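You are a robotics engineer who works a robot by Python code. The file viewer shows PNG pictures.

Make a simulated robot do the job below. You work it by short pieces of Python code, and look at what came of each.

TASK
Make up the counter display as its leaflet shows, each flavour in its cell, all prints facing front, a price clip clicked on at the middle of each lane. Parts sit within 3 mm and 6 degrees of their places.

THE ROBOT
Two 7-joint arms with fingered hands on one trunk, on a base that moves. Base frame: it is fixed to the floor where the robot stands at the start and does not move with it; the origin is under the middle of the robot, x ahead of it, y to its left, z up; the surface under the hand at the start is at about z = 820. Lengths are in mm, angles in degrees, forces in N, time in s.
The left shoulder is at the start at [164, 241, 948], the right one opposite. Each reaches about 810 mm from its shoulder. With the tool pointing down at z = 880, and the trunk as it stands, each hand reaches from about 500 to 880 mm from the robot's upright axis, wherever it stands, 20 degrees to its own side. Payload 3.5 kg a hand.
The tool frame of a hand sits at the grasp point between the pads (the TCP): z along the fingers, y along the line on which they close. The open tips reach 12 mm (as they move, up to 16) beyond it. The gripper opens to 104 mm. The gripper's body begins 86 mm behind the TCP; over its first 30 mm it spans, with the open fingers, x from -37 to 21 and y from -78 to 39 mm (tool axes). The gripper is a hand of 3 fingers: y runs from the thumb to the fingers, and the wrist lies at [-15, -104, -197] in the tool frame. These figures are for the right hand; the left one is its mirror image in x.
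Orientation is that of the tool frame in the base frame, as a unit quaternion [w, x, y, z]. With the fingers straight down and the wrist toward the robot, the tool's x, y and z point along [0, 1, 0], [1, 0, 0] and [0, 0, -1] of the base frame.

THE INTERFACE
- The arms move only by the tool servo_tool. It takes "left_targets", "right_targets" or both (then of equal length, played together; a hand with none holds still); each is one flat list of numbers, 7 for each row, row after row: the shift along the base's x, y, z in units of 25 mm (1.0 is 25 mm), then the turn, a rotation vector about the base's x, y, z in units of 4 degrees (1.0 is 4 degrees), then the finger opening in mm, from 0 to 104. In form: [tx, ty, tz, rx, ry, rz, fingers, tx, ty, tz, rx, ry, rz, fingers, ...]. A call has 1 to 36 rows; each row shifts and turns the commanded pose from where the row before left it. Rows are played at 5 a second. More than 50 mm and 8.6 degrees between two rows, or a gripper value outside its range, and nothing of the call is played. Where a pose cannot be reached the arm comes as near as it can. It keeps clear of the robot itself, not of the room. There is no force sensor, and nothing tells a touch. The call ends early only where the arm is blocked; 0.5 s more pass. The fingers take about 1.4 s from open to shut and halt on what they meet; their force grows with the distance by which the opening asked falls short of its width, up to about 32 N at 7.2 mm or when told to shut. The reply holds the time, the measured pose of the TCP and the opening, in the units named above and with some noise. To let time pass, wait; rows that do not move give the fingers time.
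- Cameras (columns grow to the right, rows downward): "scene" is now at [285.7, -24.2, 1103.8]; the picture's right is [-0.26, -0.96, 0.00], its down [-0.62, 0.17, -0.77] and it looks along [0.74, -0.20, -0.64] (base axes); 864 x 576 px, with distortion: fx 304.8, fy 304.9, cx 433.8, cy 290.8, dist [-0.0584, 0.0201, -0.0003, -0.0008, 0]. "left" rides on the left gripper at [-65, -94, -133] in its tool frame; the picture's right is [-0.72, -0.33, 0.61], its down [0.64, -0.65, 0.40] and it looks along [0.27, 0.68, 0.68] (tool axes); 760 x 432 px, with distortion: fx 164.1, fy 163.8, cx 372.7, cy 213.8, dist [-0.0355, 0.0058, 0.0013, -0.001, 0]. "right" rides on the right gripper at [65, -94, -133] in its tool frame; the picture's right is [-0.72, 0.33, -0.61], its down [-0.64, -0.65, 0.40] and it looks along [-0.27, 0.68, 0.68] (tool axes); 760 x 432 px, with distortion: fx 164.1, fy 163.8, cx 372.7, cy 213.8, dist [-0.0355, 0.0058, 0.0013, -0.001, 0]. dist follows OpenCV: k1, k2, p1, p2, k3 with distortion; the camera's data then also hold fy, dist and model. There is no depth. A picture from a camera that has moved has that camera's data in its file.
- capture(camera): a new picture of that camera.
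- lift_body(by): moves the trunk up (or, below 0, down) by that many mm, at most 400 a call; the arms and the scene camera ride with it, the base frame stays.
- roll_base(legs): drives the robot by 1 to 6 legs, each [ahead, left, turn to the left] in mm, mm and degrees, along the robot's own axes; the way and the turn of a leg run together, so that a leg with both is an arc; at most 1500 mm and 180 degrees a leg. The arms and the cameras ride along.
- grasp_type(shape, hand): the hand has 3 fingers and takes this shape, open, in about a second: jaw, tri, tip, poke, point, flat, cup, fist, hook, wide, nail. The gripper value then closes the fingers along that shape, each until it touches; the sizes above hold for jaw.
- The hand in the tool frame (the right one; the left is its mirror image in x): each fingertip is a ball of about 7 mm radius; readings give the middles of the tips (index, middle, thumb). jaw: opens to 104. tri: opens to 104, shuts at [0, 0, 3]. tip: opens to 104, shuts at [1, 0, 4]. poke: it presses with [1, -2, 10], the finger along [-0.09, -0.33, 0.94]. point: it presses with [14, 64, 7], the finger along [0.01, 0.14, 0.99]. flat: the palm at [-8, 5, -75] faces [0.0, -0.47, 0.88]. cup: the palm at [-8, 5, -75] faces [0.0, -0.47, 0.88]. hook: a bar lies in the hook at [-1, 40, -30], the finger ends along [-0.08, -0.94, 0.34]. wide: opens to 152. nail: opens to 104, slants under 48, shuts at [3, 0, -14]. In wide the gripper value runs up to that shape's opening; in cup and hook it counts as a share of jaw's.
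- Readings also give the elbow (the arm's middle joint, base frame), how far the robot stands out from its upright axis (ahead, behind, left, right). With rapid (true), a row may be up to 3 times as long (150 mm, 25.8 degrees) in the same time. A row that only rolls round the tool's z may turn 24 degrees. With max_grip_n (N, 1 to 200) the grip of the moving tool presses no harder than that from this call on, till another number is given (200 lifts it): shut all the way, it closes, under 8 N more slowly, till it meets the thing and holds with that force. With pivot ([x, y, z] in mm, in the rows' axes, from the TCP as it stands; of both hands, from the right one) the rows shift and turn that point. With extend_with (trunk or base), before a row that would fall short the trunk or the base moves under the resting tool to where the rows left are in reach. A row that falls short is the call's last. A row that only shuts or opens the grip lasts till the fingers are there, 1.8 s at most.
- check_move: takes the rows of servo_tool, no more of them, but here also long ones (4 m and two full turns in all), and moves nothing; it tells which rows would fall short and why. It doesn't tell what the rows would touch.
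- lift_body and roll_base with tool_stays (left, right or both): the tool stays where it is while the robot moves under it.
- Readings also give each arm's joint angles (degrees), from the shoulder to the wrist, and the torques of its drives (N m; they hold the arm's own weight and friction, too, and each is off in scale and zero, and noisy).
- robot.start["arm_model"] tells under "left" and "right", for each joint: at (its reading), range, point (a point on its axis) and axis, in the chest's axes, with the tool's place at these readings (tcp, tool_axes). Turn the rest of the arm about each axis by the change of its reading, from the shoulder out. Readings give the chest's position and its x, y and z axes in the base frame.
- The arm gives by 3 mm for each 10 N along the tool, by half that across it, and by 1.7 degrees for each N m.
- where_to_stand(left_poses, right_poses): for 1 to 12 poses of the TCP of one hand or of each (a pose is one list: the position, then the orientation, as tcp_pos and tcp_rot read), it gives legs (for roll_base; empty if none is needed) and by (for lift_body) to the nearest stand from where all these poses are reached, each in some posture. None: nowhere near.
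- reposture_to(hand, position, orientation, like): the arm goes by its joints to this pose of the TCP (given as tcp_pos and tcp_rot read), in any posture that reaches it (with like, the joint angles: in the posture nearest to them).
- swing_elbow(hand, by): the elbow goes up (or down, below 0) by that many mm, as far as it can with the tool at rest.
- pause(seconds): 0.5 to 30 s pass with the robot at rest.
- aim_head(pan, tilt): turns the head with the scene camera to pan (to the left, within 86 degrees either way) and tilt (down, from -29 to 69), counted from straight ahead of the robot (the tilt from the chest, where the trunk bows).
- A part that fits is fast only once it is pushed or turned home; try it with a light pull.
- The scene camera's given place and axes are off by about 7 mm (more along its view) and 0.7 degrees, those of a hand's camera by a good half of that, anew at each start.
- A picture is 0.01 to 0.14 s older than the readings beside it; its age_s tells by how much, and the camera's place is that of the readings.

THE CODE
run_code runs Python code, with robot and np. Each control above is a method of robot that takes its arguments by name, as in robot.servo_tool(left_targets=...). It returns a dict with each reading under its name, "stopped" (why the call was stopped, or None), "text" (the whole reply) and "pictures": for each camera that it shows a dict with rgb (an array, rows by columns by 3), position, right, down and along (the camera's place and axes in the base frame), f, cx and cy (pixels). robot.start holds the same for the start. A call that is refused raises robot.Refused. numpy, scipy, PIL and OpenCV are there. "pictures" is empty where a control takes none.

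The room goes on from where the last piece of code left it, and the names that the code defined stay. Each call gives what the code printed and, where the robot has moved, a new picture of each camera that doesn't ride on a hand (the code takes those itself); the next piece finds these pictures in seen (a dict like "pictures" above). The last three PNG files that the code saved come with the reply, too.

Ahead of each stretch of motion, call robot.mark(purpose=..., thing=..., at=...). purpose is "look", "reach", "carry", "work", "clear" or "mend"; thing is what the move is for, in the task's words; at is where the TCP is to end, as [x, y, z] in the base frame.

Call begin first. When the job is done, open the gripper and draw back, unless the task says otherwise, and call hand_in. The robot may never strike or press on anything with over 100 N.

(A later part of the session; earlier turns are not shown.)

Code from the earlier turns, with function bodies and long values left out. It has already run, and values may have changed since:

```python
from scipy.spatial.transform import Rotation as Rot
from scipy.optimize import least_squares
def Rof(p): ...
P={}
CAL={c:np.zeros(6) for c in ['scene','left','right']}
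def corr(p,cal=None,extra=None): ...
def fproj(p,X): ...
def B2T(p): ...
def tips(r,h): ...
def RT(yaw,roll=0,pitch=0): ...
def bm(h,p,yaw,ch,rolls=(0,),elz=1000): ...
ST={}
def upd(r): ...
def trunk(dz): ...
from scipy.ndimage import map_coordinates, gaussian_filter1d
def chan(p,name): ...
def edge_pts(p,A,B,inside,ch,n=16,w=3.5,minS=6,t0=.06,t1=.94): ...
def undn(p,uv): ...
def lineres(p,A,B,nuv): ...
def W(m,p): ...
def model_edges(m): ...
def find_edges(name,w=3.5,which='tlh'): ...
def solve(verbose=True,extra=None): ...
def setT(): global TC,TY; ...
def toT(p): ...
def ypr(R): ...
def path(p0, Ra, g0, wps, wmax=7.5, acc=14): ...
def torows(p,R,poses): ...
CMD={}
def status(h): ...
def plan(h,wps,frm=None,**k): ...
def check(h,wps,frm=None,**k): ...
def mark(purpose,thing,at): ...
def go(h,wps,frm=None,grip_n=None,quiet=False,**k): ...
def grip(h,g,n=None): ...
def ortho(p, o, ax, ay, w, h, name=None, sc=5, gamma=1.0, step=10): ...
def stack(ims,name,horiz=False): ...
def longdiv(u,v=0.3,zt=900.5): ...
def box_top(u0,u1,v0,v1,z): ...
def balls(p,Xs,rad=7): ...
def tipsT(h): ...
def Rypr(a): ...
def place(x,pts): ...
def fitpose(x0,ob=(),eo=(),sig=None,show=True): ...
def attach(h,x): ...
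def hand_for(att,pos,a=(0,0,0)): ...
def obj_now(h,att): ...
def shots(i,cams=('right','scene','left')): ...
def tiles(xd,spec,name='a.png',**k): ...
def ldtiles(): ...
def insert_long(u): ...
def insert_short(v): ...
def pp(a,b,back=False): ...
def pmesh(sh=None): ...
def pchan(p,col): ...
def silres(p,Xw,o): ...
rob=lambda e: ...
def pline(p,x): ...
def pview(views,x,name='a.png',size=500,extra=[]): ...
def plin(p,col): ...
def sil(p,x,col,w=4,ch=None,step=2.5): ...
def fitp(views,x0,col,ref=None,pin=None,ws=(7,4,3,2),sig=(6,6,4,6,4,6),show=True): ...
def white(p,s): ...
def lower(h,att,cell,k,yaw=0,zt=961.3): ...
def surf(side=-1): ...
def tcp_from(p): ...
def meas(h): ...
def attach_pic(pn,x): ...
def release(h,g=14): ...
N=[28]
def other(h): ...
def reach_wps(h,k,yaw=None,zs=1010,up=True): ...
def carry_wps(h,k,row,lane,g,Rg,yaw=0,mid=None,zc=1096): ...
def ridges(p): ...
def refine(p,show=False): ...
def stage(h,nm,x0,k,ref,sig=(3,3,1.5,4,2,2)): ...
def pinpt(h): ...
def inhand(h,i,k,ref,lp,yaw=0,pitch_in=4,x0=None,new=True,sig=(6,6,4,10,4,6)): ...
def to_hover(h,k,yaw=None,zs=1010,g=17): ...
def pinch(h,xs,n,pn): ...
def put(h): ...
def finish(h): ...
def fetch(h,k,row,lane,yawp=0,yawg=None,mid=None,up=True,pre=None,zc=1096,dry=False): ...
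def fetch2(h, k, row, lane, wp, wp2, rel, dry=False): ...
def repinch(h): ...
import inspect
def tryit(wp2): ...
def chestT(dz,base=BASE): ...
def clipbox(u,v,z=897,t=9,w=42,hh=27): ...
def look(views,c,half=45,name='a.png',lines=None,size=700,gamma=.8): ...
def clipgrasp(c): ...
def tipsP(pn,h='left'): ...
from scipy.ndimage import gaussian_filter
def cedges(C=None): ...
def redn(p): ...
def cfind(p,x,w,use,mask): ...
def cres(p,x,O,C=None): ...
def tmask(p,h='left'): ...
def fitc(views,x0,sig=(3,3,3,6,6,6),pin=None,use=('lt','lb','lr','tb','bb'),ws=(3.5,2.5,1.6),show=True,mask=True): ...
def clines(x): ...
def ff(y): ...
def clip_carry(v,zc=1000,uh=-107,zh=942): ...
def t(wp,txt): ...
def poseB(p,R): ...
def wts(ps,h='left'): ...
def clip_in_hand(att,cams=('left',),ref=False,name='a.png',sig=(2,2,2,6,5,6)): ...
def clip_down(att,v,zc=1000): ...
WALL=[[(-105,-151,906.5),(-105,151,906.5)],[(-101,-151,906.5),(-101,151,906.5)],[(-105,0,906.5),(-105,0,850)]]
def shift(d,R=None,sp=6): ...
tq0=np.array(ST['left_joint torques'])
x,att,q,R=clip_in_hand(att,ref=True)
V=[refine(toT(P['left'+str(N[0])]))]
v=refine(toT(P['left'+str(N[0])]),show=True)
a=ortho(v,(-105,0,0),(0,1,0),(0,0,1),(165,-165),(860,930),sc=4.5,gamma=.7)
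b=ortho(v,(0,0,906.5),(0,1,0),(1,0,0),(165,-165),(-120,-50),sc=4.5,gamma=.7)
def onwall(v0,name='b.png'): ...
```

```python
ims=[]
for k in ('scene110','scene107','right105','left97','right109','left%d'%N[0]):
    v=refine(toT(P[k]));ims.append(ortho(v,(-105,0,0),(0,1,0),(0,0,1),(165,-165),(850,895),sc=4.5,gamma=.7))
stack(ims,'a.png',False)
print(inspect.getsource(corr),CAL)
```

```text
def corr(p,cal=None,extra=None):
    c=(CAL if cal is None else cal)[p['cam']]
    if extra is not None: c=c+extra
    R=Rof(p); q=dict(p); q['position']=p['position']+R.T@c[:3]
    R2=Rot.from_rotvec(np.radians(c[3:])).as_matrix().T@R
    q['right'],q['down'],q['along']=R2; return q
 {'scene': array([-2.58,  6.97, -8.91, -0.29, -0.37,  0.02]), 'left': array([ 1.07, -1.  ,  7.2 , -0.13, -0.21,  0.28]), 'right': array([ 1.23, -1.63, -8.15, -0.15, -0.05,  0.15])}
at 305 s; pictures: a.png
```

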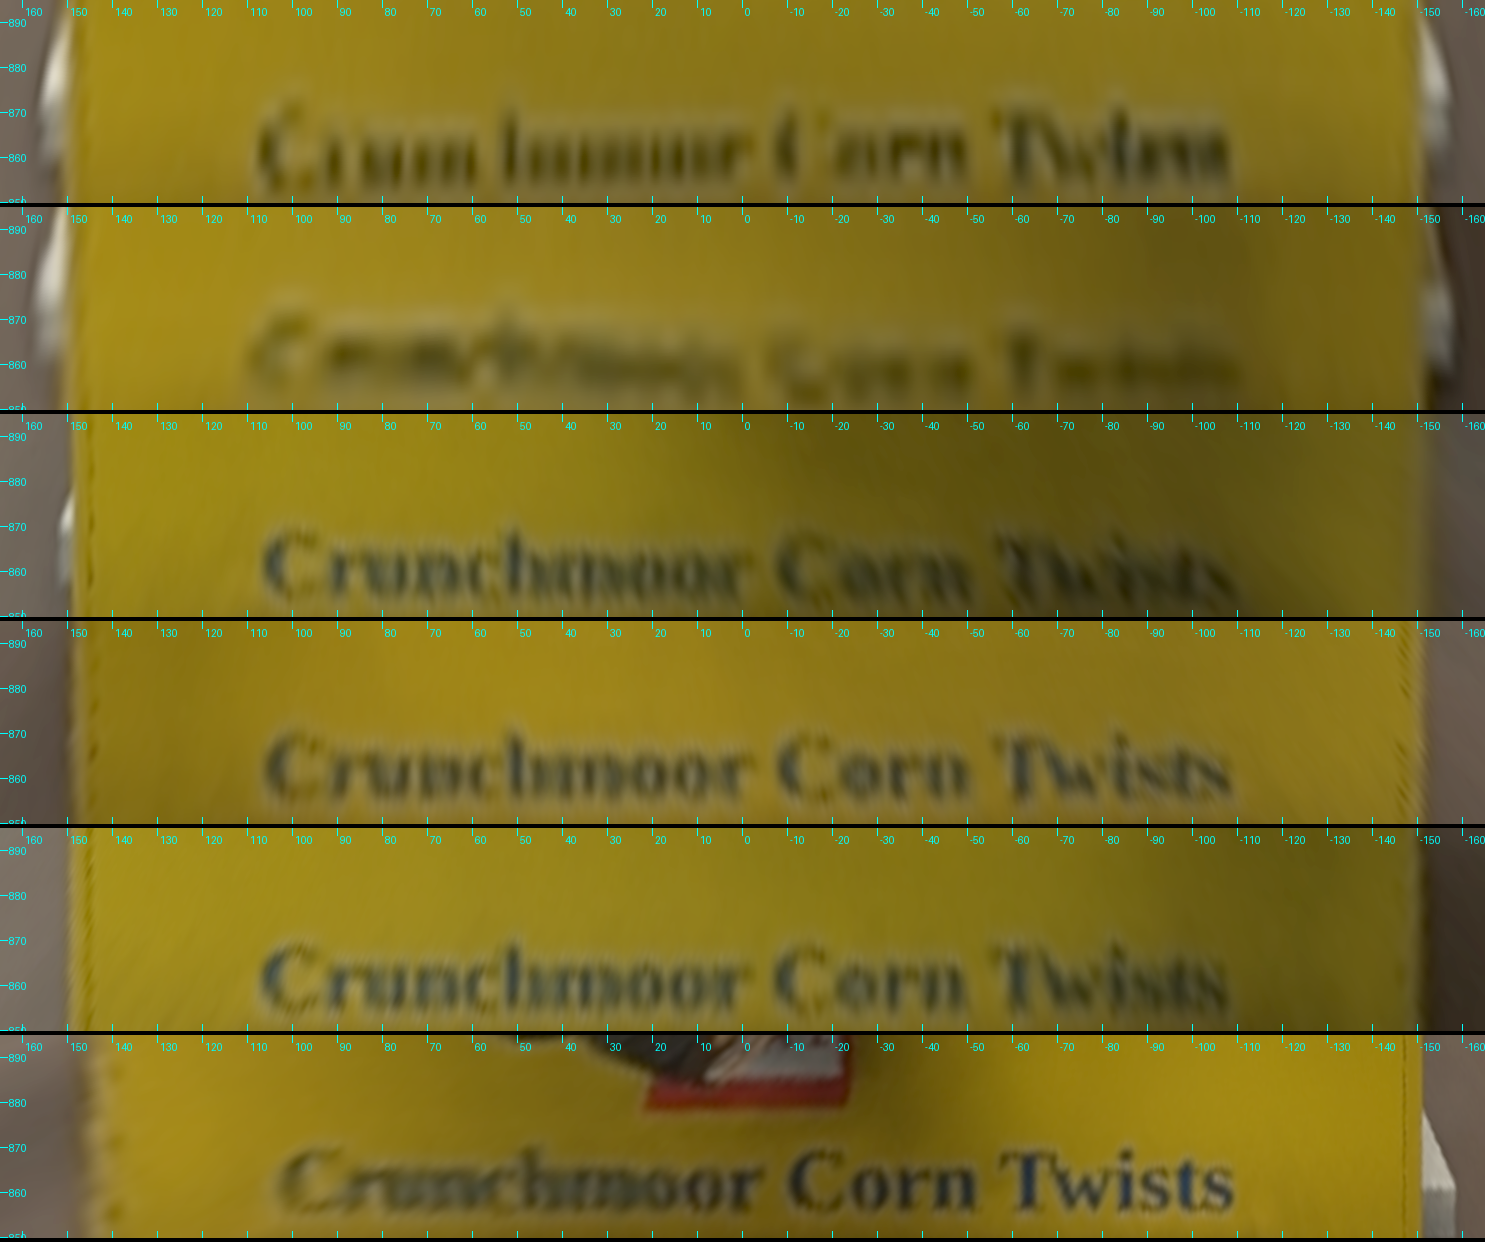

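```python
mark('work','price clip',CMD['left'][0]+[0,-2,9])
go('left',[shift([0,-2,2],sp=2),shift([0,-2,9.5],sp=3)],frm=CMD['left'],grip_n=3);print(CMD['left'][0],np.array(ST['left_joint torques'])-tq0,ST['left_fingertips'])
xs=onwall(-1)
```

```text
left T [-102.29   -0.28  911.22] ypr [  5.64  12.26 -10.17] w 6.1 q [  83.    3. -119.  102.   45. -106.  132.] elb [-102.  171. 1218.] t 306.4
[-103.37    0.34  912.98] [ 1.58  0.23  0.3  -0.19  0.12 -0.69 -0.08] [[-1.3, 9.8, 4.2], [7.8, -3.2, -55.7], [-1.6, -10.1, 2.5]]
clip [-103.     -2.75  909.76    0.01   -0.55    0.05] +- [0.2  0.37 0.36 0.3  1.07 0.39] [[('lt', 5, 0.05), ('lb', 9, 0.08), ('lr', 18, 0.0), ('bb', 13, 0.04)]]
tcp [-102.33   -0.61  910.54] tips in clip [[11.08  2.41 -1.85]
 [-8.72  0.55 -3.71]]
at 306 s; pictures: scene, b.png
```

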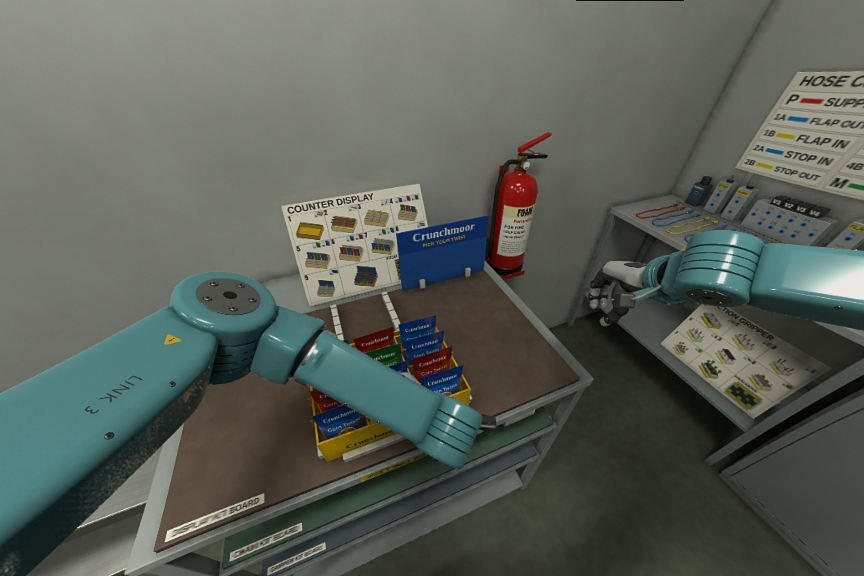

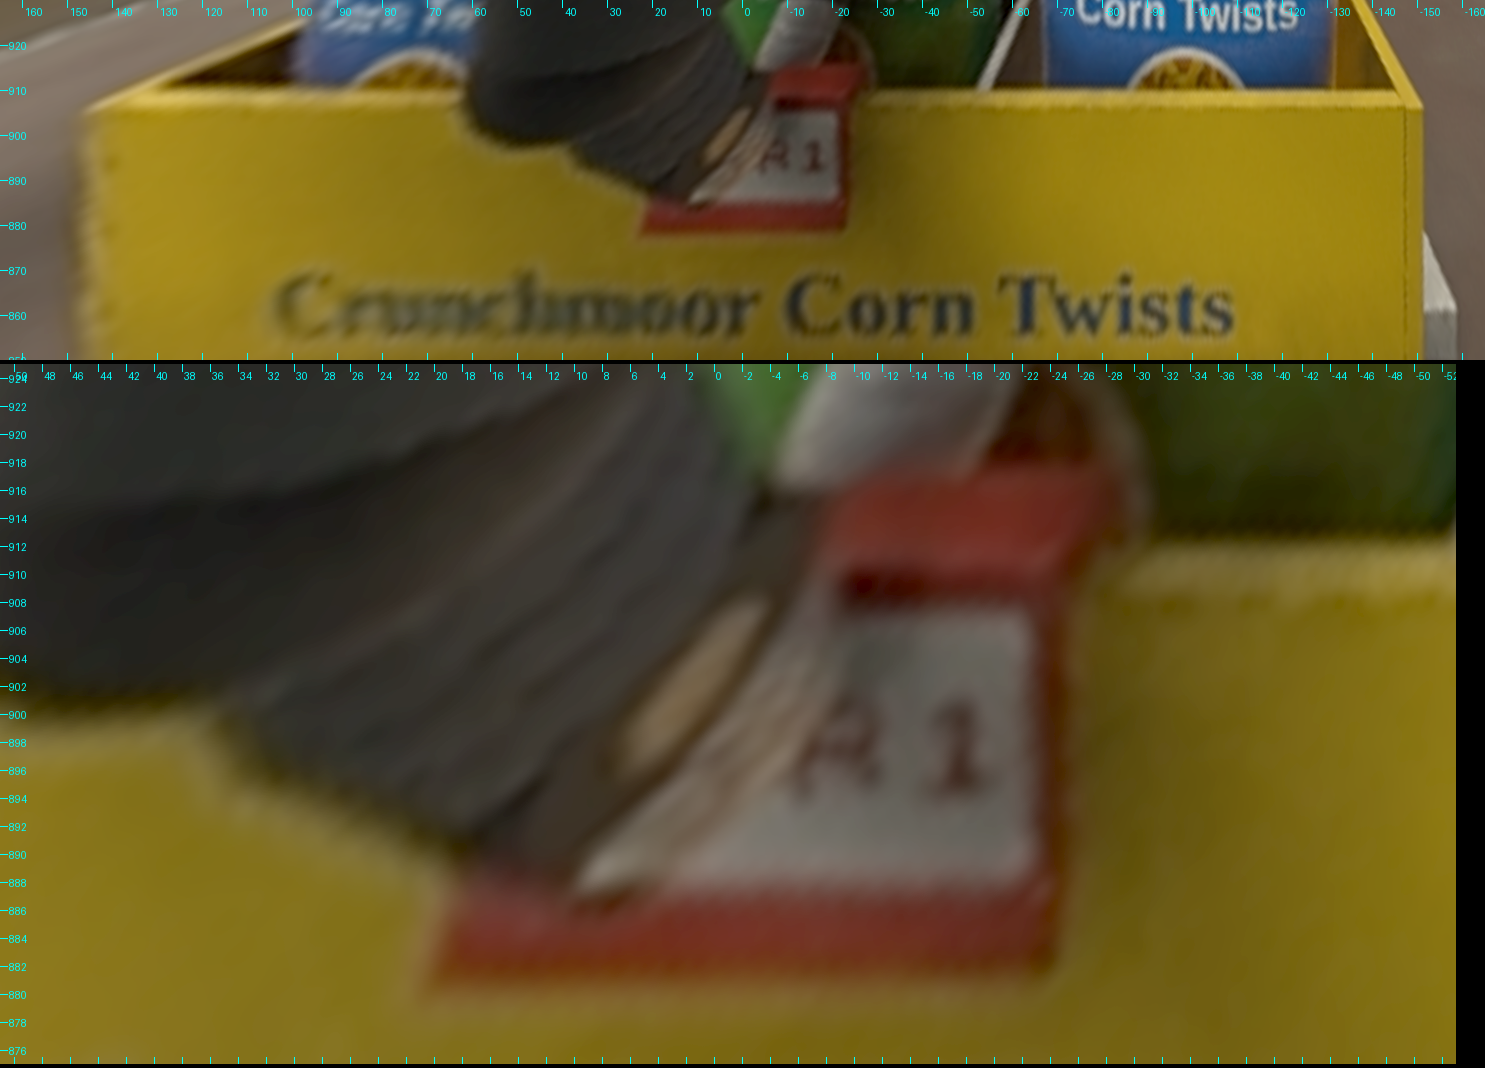

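```python
for k in ('left110','left114','left29','left111'):
    for v0 in (297.5,371.5):
        try: print(k,end=' ');fitc([toT(P[k])],[277.2,v0,897.3,0,0,0],sig=(.5,3,1.5,.3,.3,.3),use=('lt','lb','lr','ll','tb','bb'),mask=False)
        except Exception as e: print(e)
RC=RT(6,11,-11);PINT=np.array([-.5,0,3.3])
def to_clip(c):
    p,R=CMD['left'];g=np.array([c[0],c[1],c[2]-5.8])-RC@PINT
    return [(p+[0,0,10],R,0,5,3),(np.r_[-111,p[1],945],R,0,18,8),(np.r_[-111,p[1],1000],R,0,30,16),(np.r_[130,(p[1]+2*g[1])/3,1000],RC,22,45,40),(g+[0,0,40],RC,22,45,18),(g,RC,20,14)]
wp=to_clip((277.5,297.5,897));print(wp[-1][0]);check('left',wp,frm=CMD['left'])
```

```text
left110 clip [277.16 299.03 897.11  -0.01   0.01   0.01] +- [0.48 0.45 0.45 0.3  0.29 0.3 ] [[('lt', 18, 0.02), ('lb', 18, -0.0), ('lr', 4, -0.01), ('tb', 18, -0.0), ('bb', 18, -0.04)]]
left110 clip [277.18 371.5  897.18   0.01  -0.01   0.02] +- [0.48 3.   0.46 0.3  0.3  0.3 ] [[('lt', 11, 0.11), ('lb', 17, -0.0), ('tb', 11, -0.03), ('bb', 17, -0.07)]]
left114 clip [277.41 295.69 898.08   0.02  -0.01  -0.03] +- [0.43 0.69 0.77 0.29 0.29 0.28] [[('lt', 18, 0.0), ('lb', 18, -0.02), ('lr', 14, 0.0), ('bb', 18, 0.01)]]
left114 clip [277.45 369.23 898.07   0.03  -0.01  -0.01] +- [0.42 0.97 0.73 0.29 0.29 0.28] [[('lt', 18, 0.09), ('lb', 18, -0.03), ('lr', 7, 0.03), ('tb', 18, 0.02), ('bb', 18, -0.05)]]
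left29 clip [277.02 297.01 896.14  -0.01   0.01   0.02] +- [0.45 0.36 0.58 0.29 0.29 0.28] [[('lt', 18, -0.03), ('lb', 18, 0.05), ('lr', 18, -0.0), ('tb', 18, -0.03), ('bb', 18, -0.0)]]
left29 clip [277.09 371.14 896.37  -0.04   0.03   0.01] +- [0.46 0.61 0.6  0.3  0.3  0.29] [[('lt', 5, -0.0), ('lb', 8, 0.06), ('lr', 15, 0.0), ('tb', 8, 0.03), ('bb', 13, -0.01)]]
left111 clip [277.42 297.5  898.58  -0.01   0.01  -0.06] +- [0.46 3.   0.57 0.29 0.29 0.28] [[('lt', 11, -0.09), ('lb', 18, 0.01), ('bb', 18, 0.1)]]
left111 clip [277.58 368.72 898.41   0.01  -0.    -0.08] +- [0.44 0.92 0.52 0.29 0.29 0.28] [[('lt', 18, -0.01), ('lb', 18, 0.01), ('lr', 15, 0.03), ('tb', 18, 0.07), ('bb', 18, 0.16)]]
[276.89 297.31 894.48]
21 rows: every row is in reach
at 306 s; pictures: scene
```

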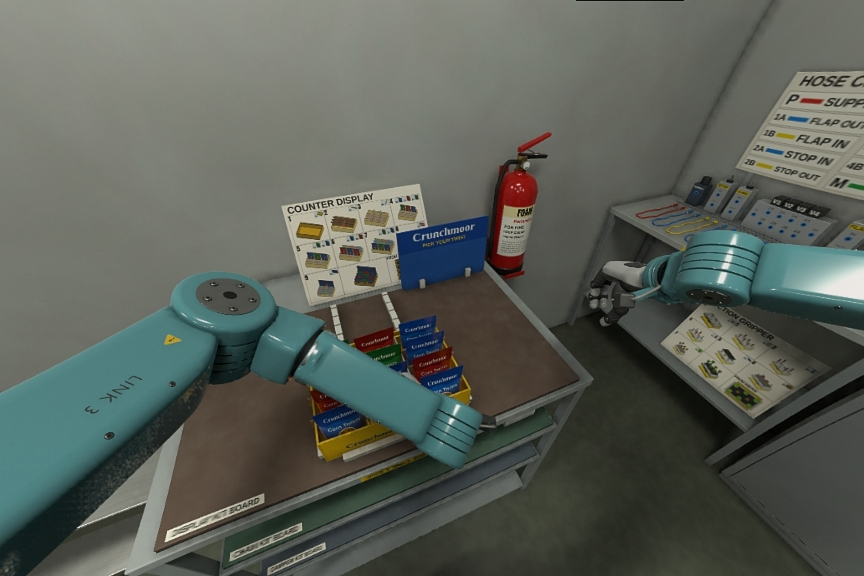

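```python
def reach_clip(c):
    wp=to_clip(c)
    mark('clear','price clip',wp[1][0]);go('left',wp[:2],frm=CMD['left'],quiet=True)
    N[0]+=1;v=refine(shots(N[0],('left',))[0]);print('clear pic',N[0],ST['left_gripper_width'])
    ortho(v,(-105,0,0),(0,1,0),(0,0,1),(165,-165),(850,965),'c.png',sc=4.5,gamma=.7)
    mark('reach','price clip',wp[-1][0]);go('left',wp[2:],frm=CMD['left'],grip_n=10)
    N[0]+=1;V=shots(N[0],('left','scene'));q,R=tcp_from(P['left%d'%N[0]])
    x=fitc(V[:1],np.r_[c,0,0,0],sig=(1.5,1.5,1.5,.3,.3,.3),ws=(4,3,2,1.6));print('clip-tcp',x[:3]-q,'tips',tipsP('left%d'%N[0])[[0,2]]-x[:3])
    look(V[:1],x[:3]-[0,0,8],half=40,lines=clines(x),size=600)
    s=refine(V[1]);ortho(s,(0,0,961.2),(0,1,0),(1,0,0),(160,-160),(-130,90),'b.png',sc=4.5)
    return x
x=reach_clip(np.array([277.5,297.3,897]))
```

```text
clear pic 121 0.0
left T [278.1  296.75 894.3 ] ypr [  6.02  11.19 -10.93] w 20.9 q [  81.   36. -122.   45.   47.  -34.   78.] elb [ -85.  344. 1215.] t 312.1
clip [277.66 298.61 897.05  -0.01   0.01  -0.09] +- [0.68 0.56 0.69 0.29 0.29 0.28] [[('lt', 5, -0.1), ('lb', 6, -0.03), ('lr', 18, -0.02), ('tb', 12, -0.03), ('bb', 9, 0.08)]]
clip-tcp [-0.66  1.43  2.45] tips [[ 17.76   1.13  -2.65]
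 [-18.    -2.25  -9.2 ]]
at 312 s; pictures: scene, c.png, a.png, b.png
```

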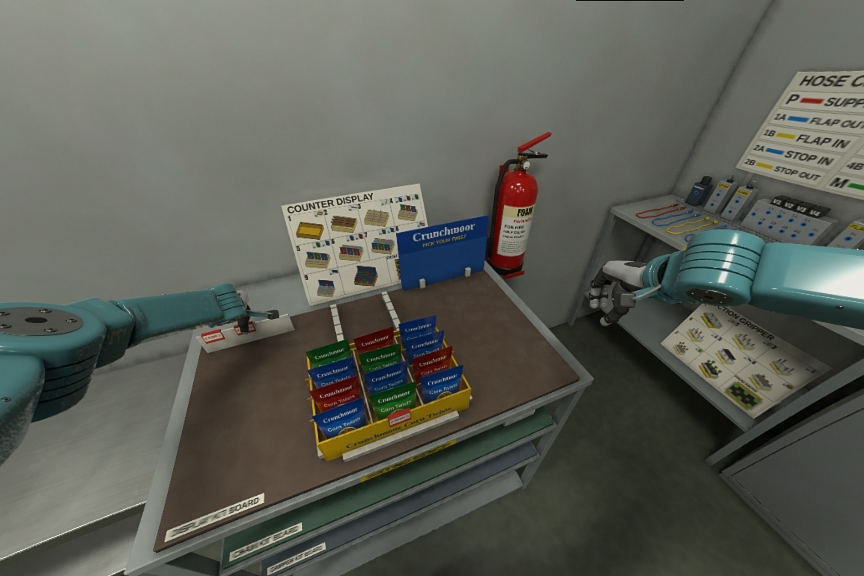

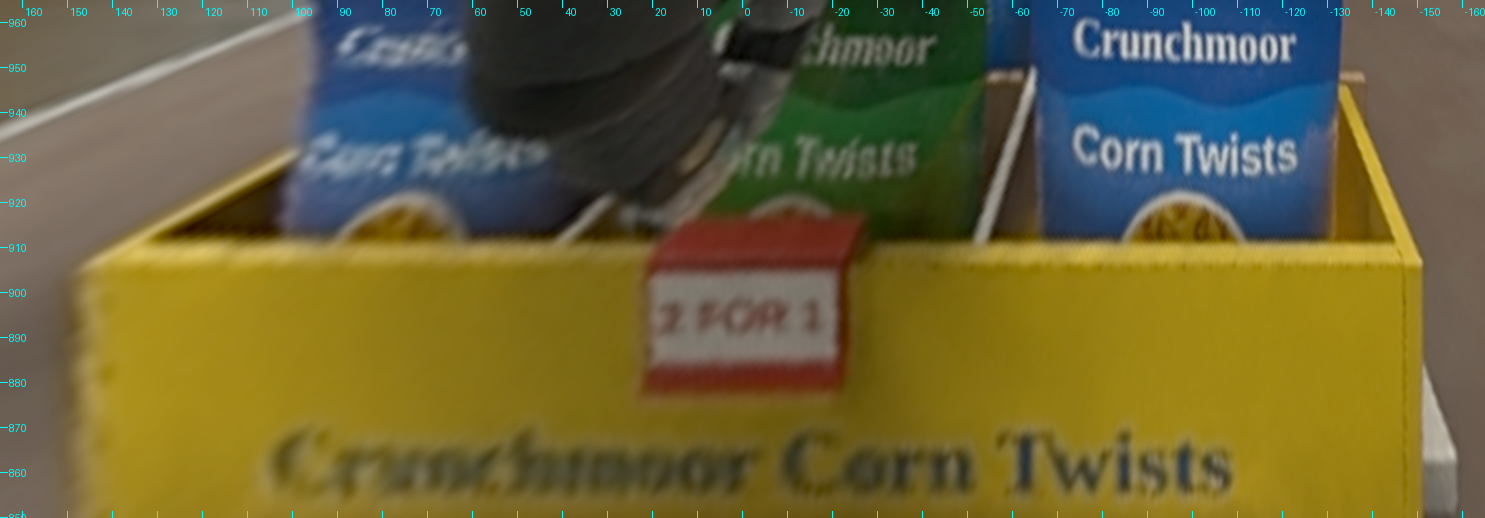

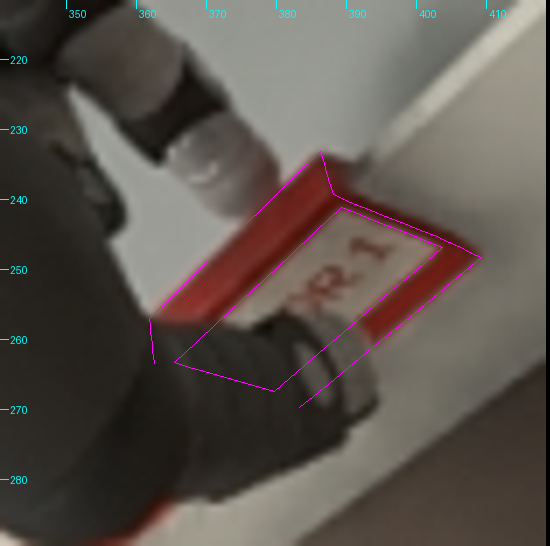

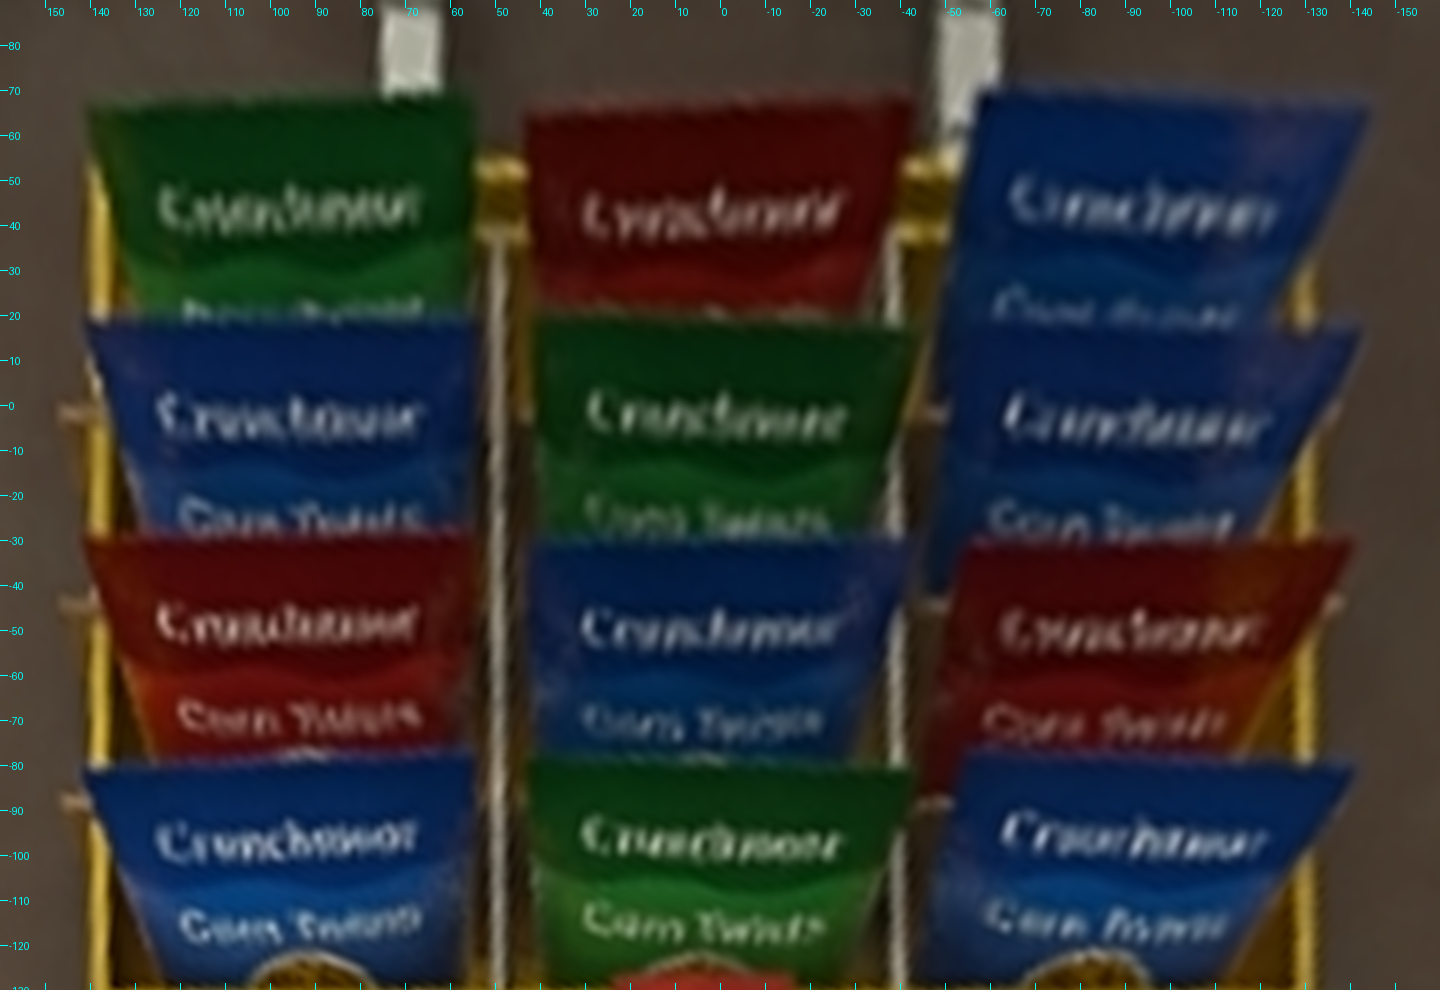

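```python
s=refine(toT(P['scene%d'%N[0]]),show=True)
fitc([s],[-103,0,909.5,0,0,0],sig=(.2,3,3,.3,1,.5),use=('lt','lb','lr','ll'),ws=(2.5,2,1.5))
ortho(s,(-105,0,0),(0,1,0),(0,0,1),(165,-165),(850,925),'a.png',sc=4.5,gamma=.7)
# reference of the front face from earlier hand pictures
gv,gz=np.meshgrid(np.arange(158,-158.1,-1.),np.arange(845,876,1.));GX=np.c_[np.full(gv.size,-105.),gv.ravel(),gz.ravel()]
def face(p,X=GX):
    uv=fproj(p,X);a=p['rgb'].astype(float);Y=np.log(np.clip((a[...,0]+a[...,1])/2-a[...,2]*.8,12,None))
    f=map_coordinates(Y,[uv[:,1],uv[:,0]],order=1).reshape(gv.shape);return gaussian_filter(f,1.5)-gaussian_filter(f,7)
refs=[face(refine(toT(P[k]))) for k in('right105','left97','right109','scene110')]
def prof(f): return f[3:-3].mean(0)
for f in refs:
    g=np.gradient(prof(f));vv=gv[0];i=np.argmax(g[:20]);j=len(g)-20+np.argmin(g[-20:])
    sub=lambda g,i:vv[i]-(g[i-1]-g[i+1])/(2*(g[i-1]-2*g[i]+g[i+1]))
    print('ends',round(sub(g,i),1),round(sub(g,j),1),end=' text shift ')
    cc=[np.corrcoef(refs[2][:,40:-40].ravel(),np.roll(f,k,1)[:,40:-40].ravel())[0,1] for k in range(-4,5)];k=np.argmax(cc);print(round(k-4+(cc[k-1]-cc[k+1])/(2*(cc[k-1]-2*cc[k]+cc[k+1])),2),round(max(cc),2))
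```

```text
refine scene 10 [-0.51 -0.2   0.32 -0.05  0.08 -0.09] {(0, -103): 0.0, (1, -149.1): 0.0, (1, 49): 1.0, (1, 149.1): -0.1}
clip [-103.01   -0.37  909.1     0.01   -0.05    0.11] +- [0.2  0.32 0.67 0.29 0.9  0.48] [[('lt', 18, 0.1), ('lb', 18, 0.1), ('lr', 18, 0.13), ('ll', 18, 0.06)]]
ends 149.6 -153.7 text shift -0.49 0.95
ends 149.4 -151.8 text shift -0.9 0.95
ends 150.1 -151.3 text shift -0.0 1.0
ends 151.9 -152.0 text shift -0.08 0.87
at 312 s; pictures: a.png
```

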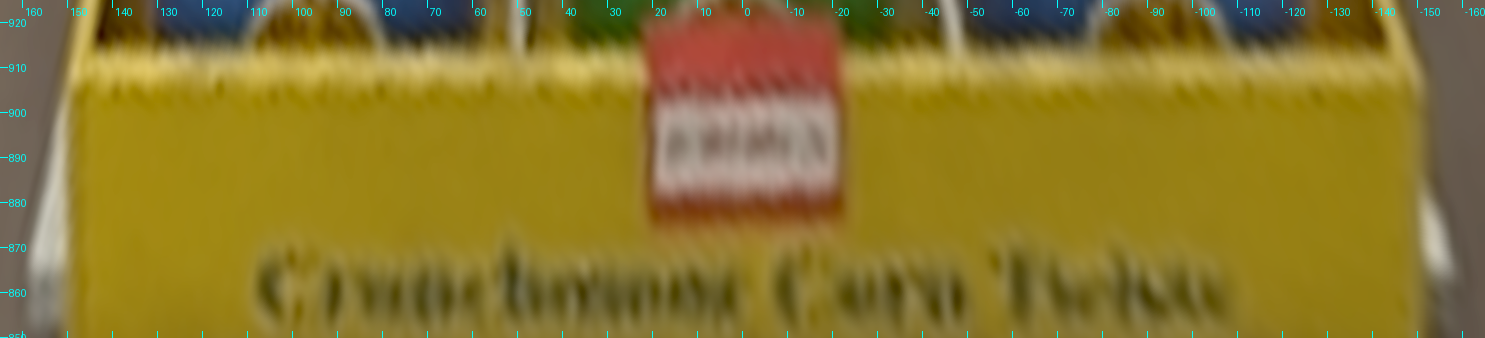

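```python
REFF=refs[2];FM=(np.abs(gv)<118)&(gz>849)&(gz<873)
def tie2(p,show=True):
    rd=ridges(p);R=np.array([p['right'],p['down'],p['along']])
    if rd: uv=np.array([r[3] for r in rd]);n=np.c_[undn(p,uv),np.ones(len(uv))];ax=np.array([r[0] for r in rd]);c=np.array([r[1] for r in rd]);sg=np.array([np.hypot(.5,r[2]*1.5) for r in rd])
    def mk(x):
        q=dict(p);q['position']=p['position']+x[:3];R2=R@Rot.from_rotvec(np.radians(x[3:6])).as_matrix().T;q['right'],q['down'],q['along']=R2;return q,R2
    m=FM&(np.abs(gv-p['position'][1])<215);a=REFF[m];a=(a-a.mean())/a.std()
    def f(x):
        q,R2=mk(x);r=[x[:3]/1.5,x[3:]/.15]
        if rd: d=n@R2;Xw=q['position']+d*((906.4-q['position'][2])/d[:,2])[:,None];r.append(rob((Xw[np.arange(len(ax)),ax]-c)/sg))
        b=face(q)[m];r.append(((b-b.mean())/b.std()-a)*np.sqrt(300/len(a)));return np.concatenate(r)
    s=least_squares(f,np.zeros(6),diff_step=None,x_scale=[1,1,1,.1,.1,.1],jac=lambda x:np.array([(f(x+e)-f(x-e))/(2*e.sum()) for e in np.diag([.1,.1,.1,.02,.02,.02])]).T)
    q=mk(s.x)[0]
    if show: print('tie2',s.x,len(rd),'ncc',round(np.corrcoef(a,face(q)[m])[0,1],2))
    return q
for k in ('left118','left119','left120','left121'):
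    v=tie2(toT(P[k]));fitc([v],[-103,0,909.5,0,0,0],sig=(.2,3,3,.3,2,.5),mask=k!='left121')
```

```text
tie2 [-1.13  1.69  1.16  0.01  0.05  0.02] 5 ncc 0.92
clip [-103.01   -0.38  909.31    0.01   -0.9     0.17] +- [0.2  0.34 0.29 0.3  0.99 0.39] [[('lt', 6, 0.11), ('lb', 7, 0.08), ('lr', 18, 0.02), ('tb', 4, 0.09), ('bb', 10, -0.01)]]
tie2 [-0.64  1.35  2.31 -0.01  0.02  0.02] 5 ncc 0.93
clip [-103.     -0.37  909.07    0.01   -0.91    0.05] +- [0.2  0.33 0.27 0.3  0.92 0.39] [[('lt', 7, 0.09), ('lb', 8, 0.08), ('lr', 18, 0.0), ('tb', 4, 0.12), ('bb', 10, 0.04)]]
tie2 [-0.58  1.37  1.34 -0.    0.03  0.04] 6 ncc 0.92
clip [-103.02   -0.58  909.39    0.     -0.7     0.25] +- [0.2  0.37 0.36 0.3  1.09 0.4 ] [[('lt', 5, 0.12), ('lb', 9, 0.14), ('lr', 18, -0.0), ('bb', 13, -0.02)]]
tie2 [-1.66  0.16  0.4  -0.02  0.08  0.02] 6 ncc 0.93
clip [-103.02   -0.57  909.32    0.02   -0.6     0.21] +- [0.2  0.33 0.34 0.29 0.88 0.39] [[('lt', 18, 0.02), ('lb', 18, 0.14), ('lr', 18, 0.02), ('tb', 10, -0.49), ('bb', 18, -0.0)]]
at 312 s; pictures: none, as the robot has not moved
```

```python
def clip_in_hand(att,name='a.png',sig=(2,2,2,4,3,5),wall=True):
    N[0]+=1;V=shots(N[0],('left',));q,R=tcp_from(P['left%d'%N[0]]);tp=np.array(ST['left_fingertips'])
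    if wall:
        v=tie2(V[0]);D=Rof(v).T@Rof(V[0]);q=v['position']+D@(q-V[0]['position']);R=D@R;V[0]=v
    mid=q+R@((tp[0]+tp[2])/2)
    x0=np.r_[q+R@att[0],Rot.from_matrix(R@att[1]).as_euler('ZXY',degrees=True)]
    x=fitc(V[:1],x0,sig=sig,pin=lambda y:np.array([(Rypr(y[3:]).T@(mid-y[:3]))[0]/.5]))
    print('tips in clip',((tp[[0,2]]@R.T+q-x[:3])@Rypr(x[3:])).ravel())
    look(V,x[:3]-[0,0,8],half=55,lines=clines(x)+(WALL[:2] if wall else []),size=800,name=name)
    return x,(R.T@(x[:3]-q),R.T@Rypr(x[3:])),q,R
def carry_clip(xr,v,dry=False,zc=1000):
    g,R=CMD['left'];q,Rm=tcp_from(P['left%d'%N[0]]);att=(Rm.T@(xr[:3]-[0,0,2]-q),Rm.T@Rypr([0,-1,-1]))
    p,Rp=hand_for(att,(-107,v,941.5));print('hand',p,ypr(Rp))
    wp=[(g+[0,0,45],R,0,16,15),(np.array([150,g[1]*.8+v*.2,zc]),R,0,45,30),(np.array([-111,p[1],zc-2]),Rp,0,45,16),(p,Rp,0,18)]
    if not check('left',wp+[(p+[4,0,-40],Rp,0,18)],frm=CMD['left']) or dry: return
    mark('carry','price clip',p);grip('left',0,10);go('left',wp,frm=CMD['left'])
    return clip_in_hand(att)
out=carry_clip(x,-98.7)
if out: x,att,q,R=out
```

```text
hand [-106.35 -100.12  941.02] [ 5.81 12.28 -9.98]
23 rows: every row is in reach
left T [279.29 296.42 893.42] ypr [  6.01  11.25 -10.86] w 3.7 q [  81.   36. -122.   45.   47.  -34.   78.] elb [ -83.  344. 1216.] t 313.8
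  tips [[-0.7, 10.0, 4.3], [8.7, -4.0, -53.4], [-1.0, -8.8, 3.2]]
left T [-105.16  -99.76  941.37] ypr [ 5.8  12.29 -9.79] w 3.5 q [  72.   -8.  -99.   81.   32. -113.  110.] elb [-146.  124. 1169.] t 318.3
tie2 [-1.65  1.87  0.97  0.05  0.04  0.06] 5 ncc 0.92
clip [-106.65  -95.35  941.82   -0.32    0.42   -0.89] +- [0.5  0.66 0.64 2.08 1.87 0.68] [[('lt', 4, 0.01), ('lb', 6, 0.06), ('lr', 18, -0.02), ('bb', 9, 0.08)]]
tips in clip [ 8.48 -2.3  -3.04 -8.21 -3.7  -4.69]
at 318 s; pictures: scene, a.png
```

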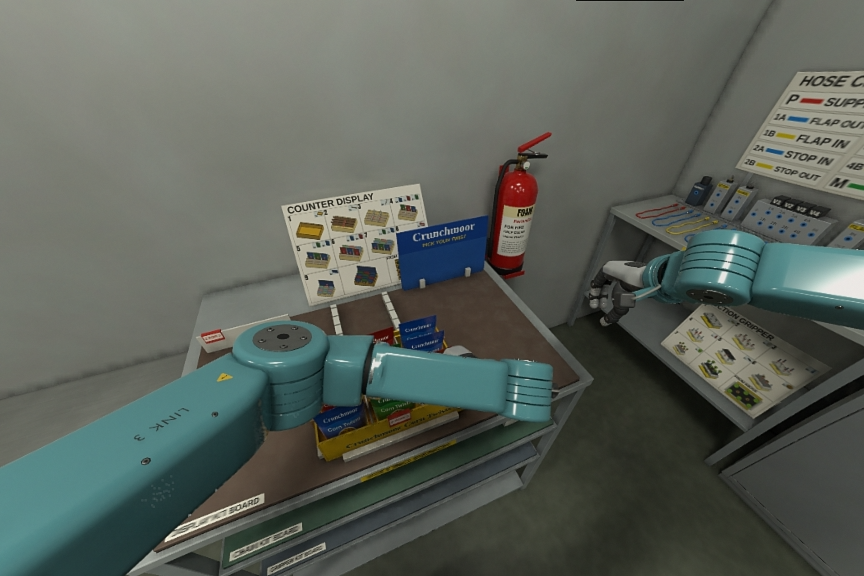

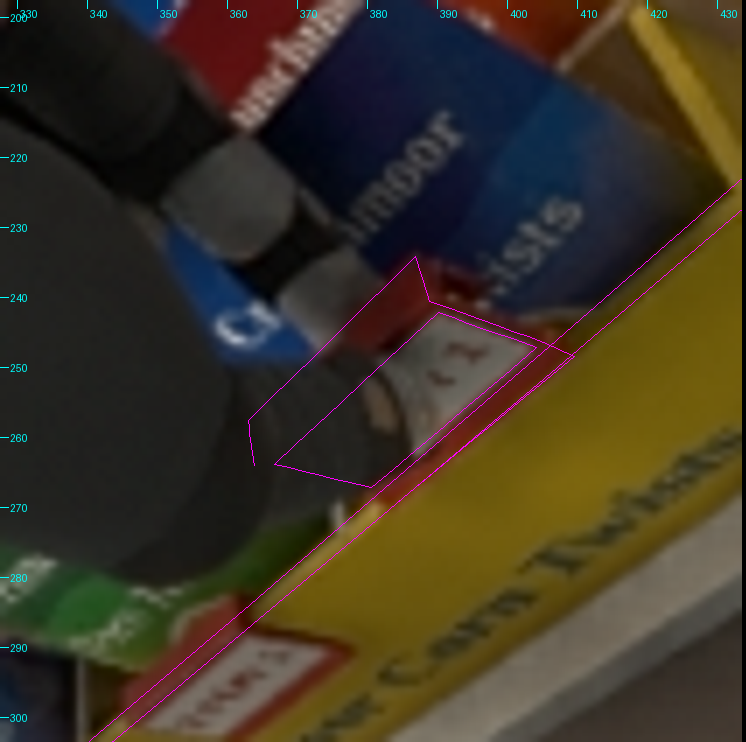

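```python
def engage(x,v,att):
    e=np.array([-103,v,925.5])-x[:3];print(e)
    mark('work','price clip',CMD['left'][0]+e-[0,0,20])
    go('left',[shift(e*[.5,1,.45]),shift(e*[1,1,.7]),shift(e)],frm=CMD['left'])
    return clip_in_hand(att)
x,att,q,R=engage(x,-98.7,att)
```

```text
[  3.65  -3.35 -16.32]
left T [-101.63 -102.79  924.01] ypr [ 5.81 12.23 -9.93] w 3.5 q [  67.   -9.  -97.   77.   25. -112.  107.] elb [-160.  124. 1151.] t 319.3
tie2 [-1.45  1.31  1.06  0.06  0.05  0.02] 5 ncc 0.92
clip [-103.24  -98.5   924.4    -0.03   -0.53   -0.89] +- [0.5  0.53 0.53 1.91 1.81 0.65] [[('lt', 4, 0.03), ('lb', 6, 0.08), ('lr', 18, -0.01), ('tb', 5, 0.19), ('bb', 9, 0.02)]]
tips in clip [ 8.39 -2.79 -2.56 -8.3  -4.06 -4.28]
at 319 s; pictures: scene, a.png
```

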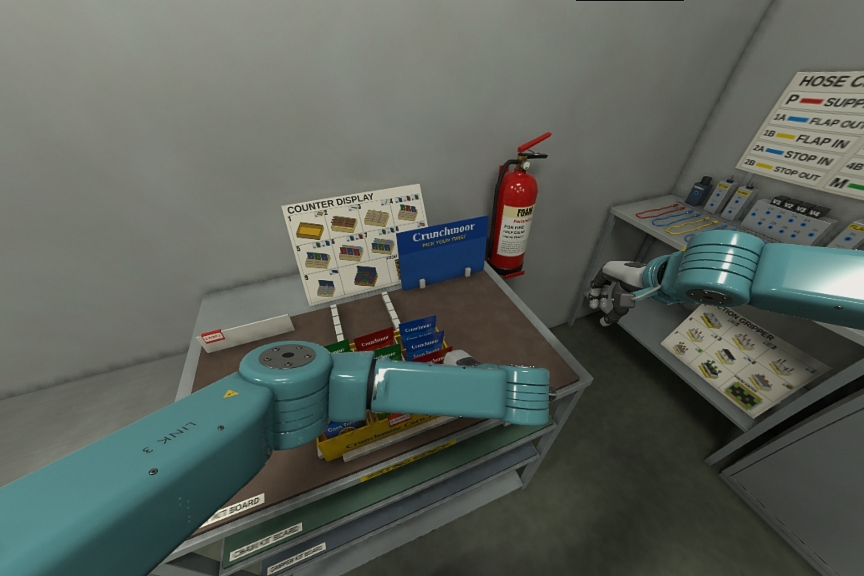

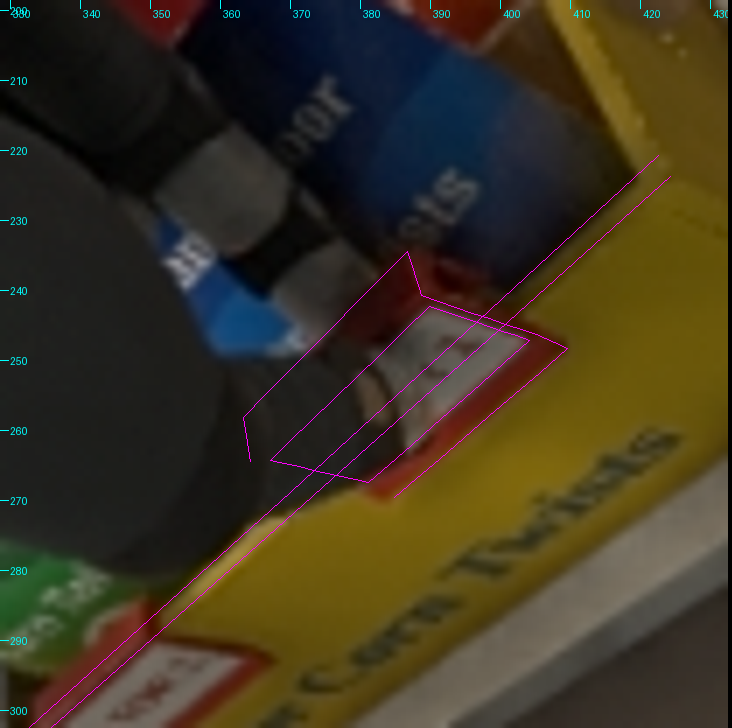

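```python
def onwall(v0,name='b.png'):
    N[0]+=1;v=tie2(shots(N[0],('left',))[0]);q,R=tcp_from(P['left%d'%N[0]])
    xs=fitc([v],[-103,v0,909.5,0,0,0],sig=(.2,3,3,.3,2,.5));print('tcp',q,'cmd',CMD['left'][0],'tips in clip',(tipsP('left%d'%N[0])[[0,2]]-xs[:3]).ravel())
    a=ortho(v,(-105,0,0),(0,1,0),(0,0,1),(165,-165),(850,930),sc=4.5,gamma=.7)
    b=ortho(v,(-107,0,0),(0,1,0),(0,0,1),(v0+82,v0-82),(875,925),sc=9,gamma=.6,step=5)
    stack([a,b],name,False);return xs
def home(x,v):
    tq0=np.array(ST['left_joint torques'])
    go('left',[shift([0,(v-x[1])*.7,909.3-x[2]-5.5],sp=4)],frm=CMD['left']);print(np.array(ST['left_joint torques'])-tq0)
    xs=onwall(v,'a.png');assert abs(xs[2]-909.3)<1 and abs(xs[1]-v)<2.2
    go('left',[shift([0,0,2],sp=2),shift([0,0,9.5],sp=3)],frm=CMD['left'],grip_n=3);print(np.array(ST['left_joint torques'])-tq0)
    return onwall(v)
xs=home(x,-98.7)
```

```text
left T [-101.82 -103.69  906.91] ypr [  6.    12.14 -10.18] w 3.6 q [  63.  -10.  -95.   74.   20. -110.  105.] elb [-172.  126. 1132.] t 320.8
[-3.64 -0.34 -1.37 -0.31  0.92  0.62 -0.03]
tie2 [-1.7   1.12  0.82  0.09  0.07 -0.04] 4 ncc 0.91
clip [-103.04  -99.32  909.14   -0.03    0.46    0.34] +- [0.2  0.37 0.34 0.3  1.12 0.39] [[('lt', 4, 0.05), ('lb', 5, 0.11), ('lr', 18, 0.02), ('tb', 7, -0.26), ('bb', 8, -0.08)]]
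tcp [-101.56 -103.9   906.82] cmd [-102.69 -103.61  904.1 ] tips in clip [10.07 -4.11 -5.11 -6.81 -4.67 -5.52]
left T [-101.8  -103.64  911.63] ypr [ 5.78 12.35 -9.85] w 3.4 q [  63.   -9.  -95.   75.   21. -111.  105.] elb [-167.  127. 1139.] t 322.0
[ 1.83 -1.89  0.66  0.5  -0.31 -0.21 -0.03]
tie2 [-1.45  0.86  0.63  0.07  0.05 -0.01] 4 ncc 0.92
clip [-103.02  -99.1   908.83   -0.      0.      0.13] +- [0.2  0.37 0.35 0.3  1.19 0.44] [[('lb', 7, 0.04), ('lr', 18, -0.0), ('tb', 5, -0.25), ('bb', 11, -0.05)]]
tcp [-101.7  -103.33  911.26] cmd [-102.69 -103.61  913.6 ] tips in clip [10.92 -4.31 -0.77 -7.55 -5.64 -2.28]
at 322 s; pictures: scene, a.png, b.png
```

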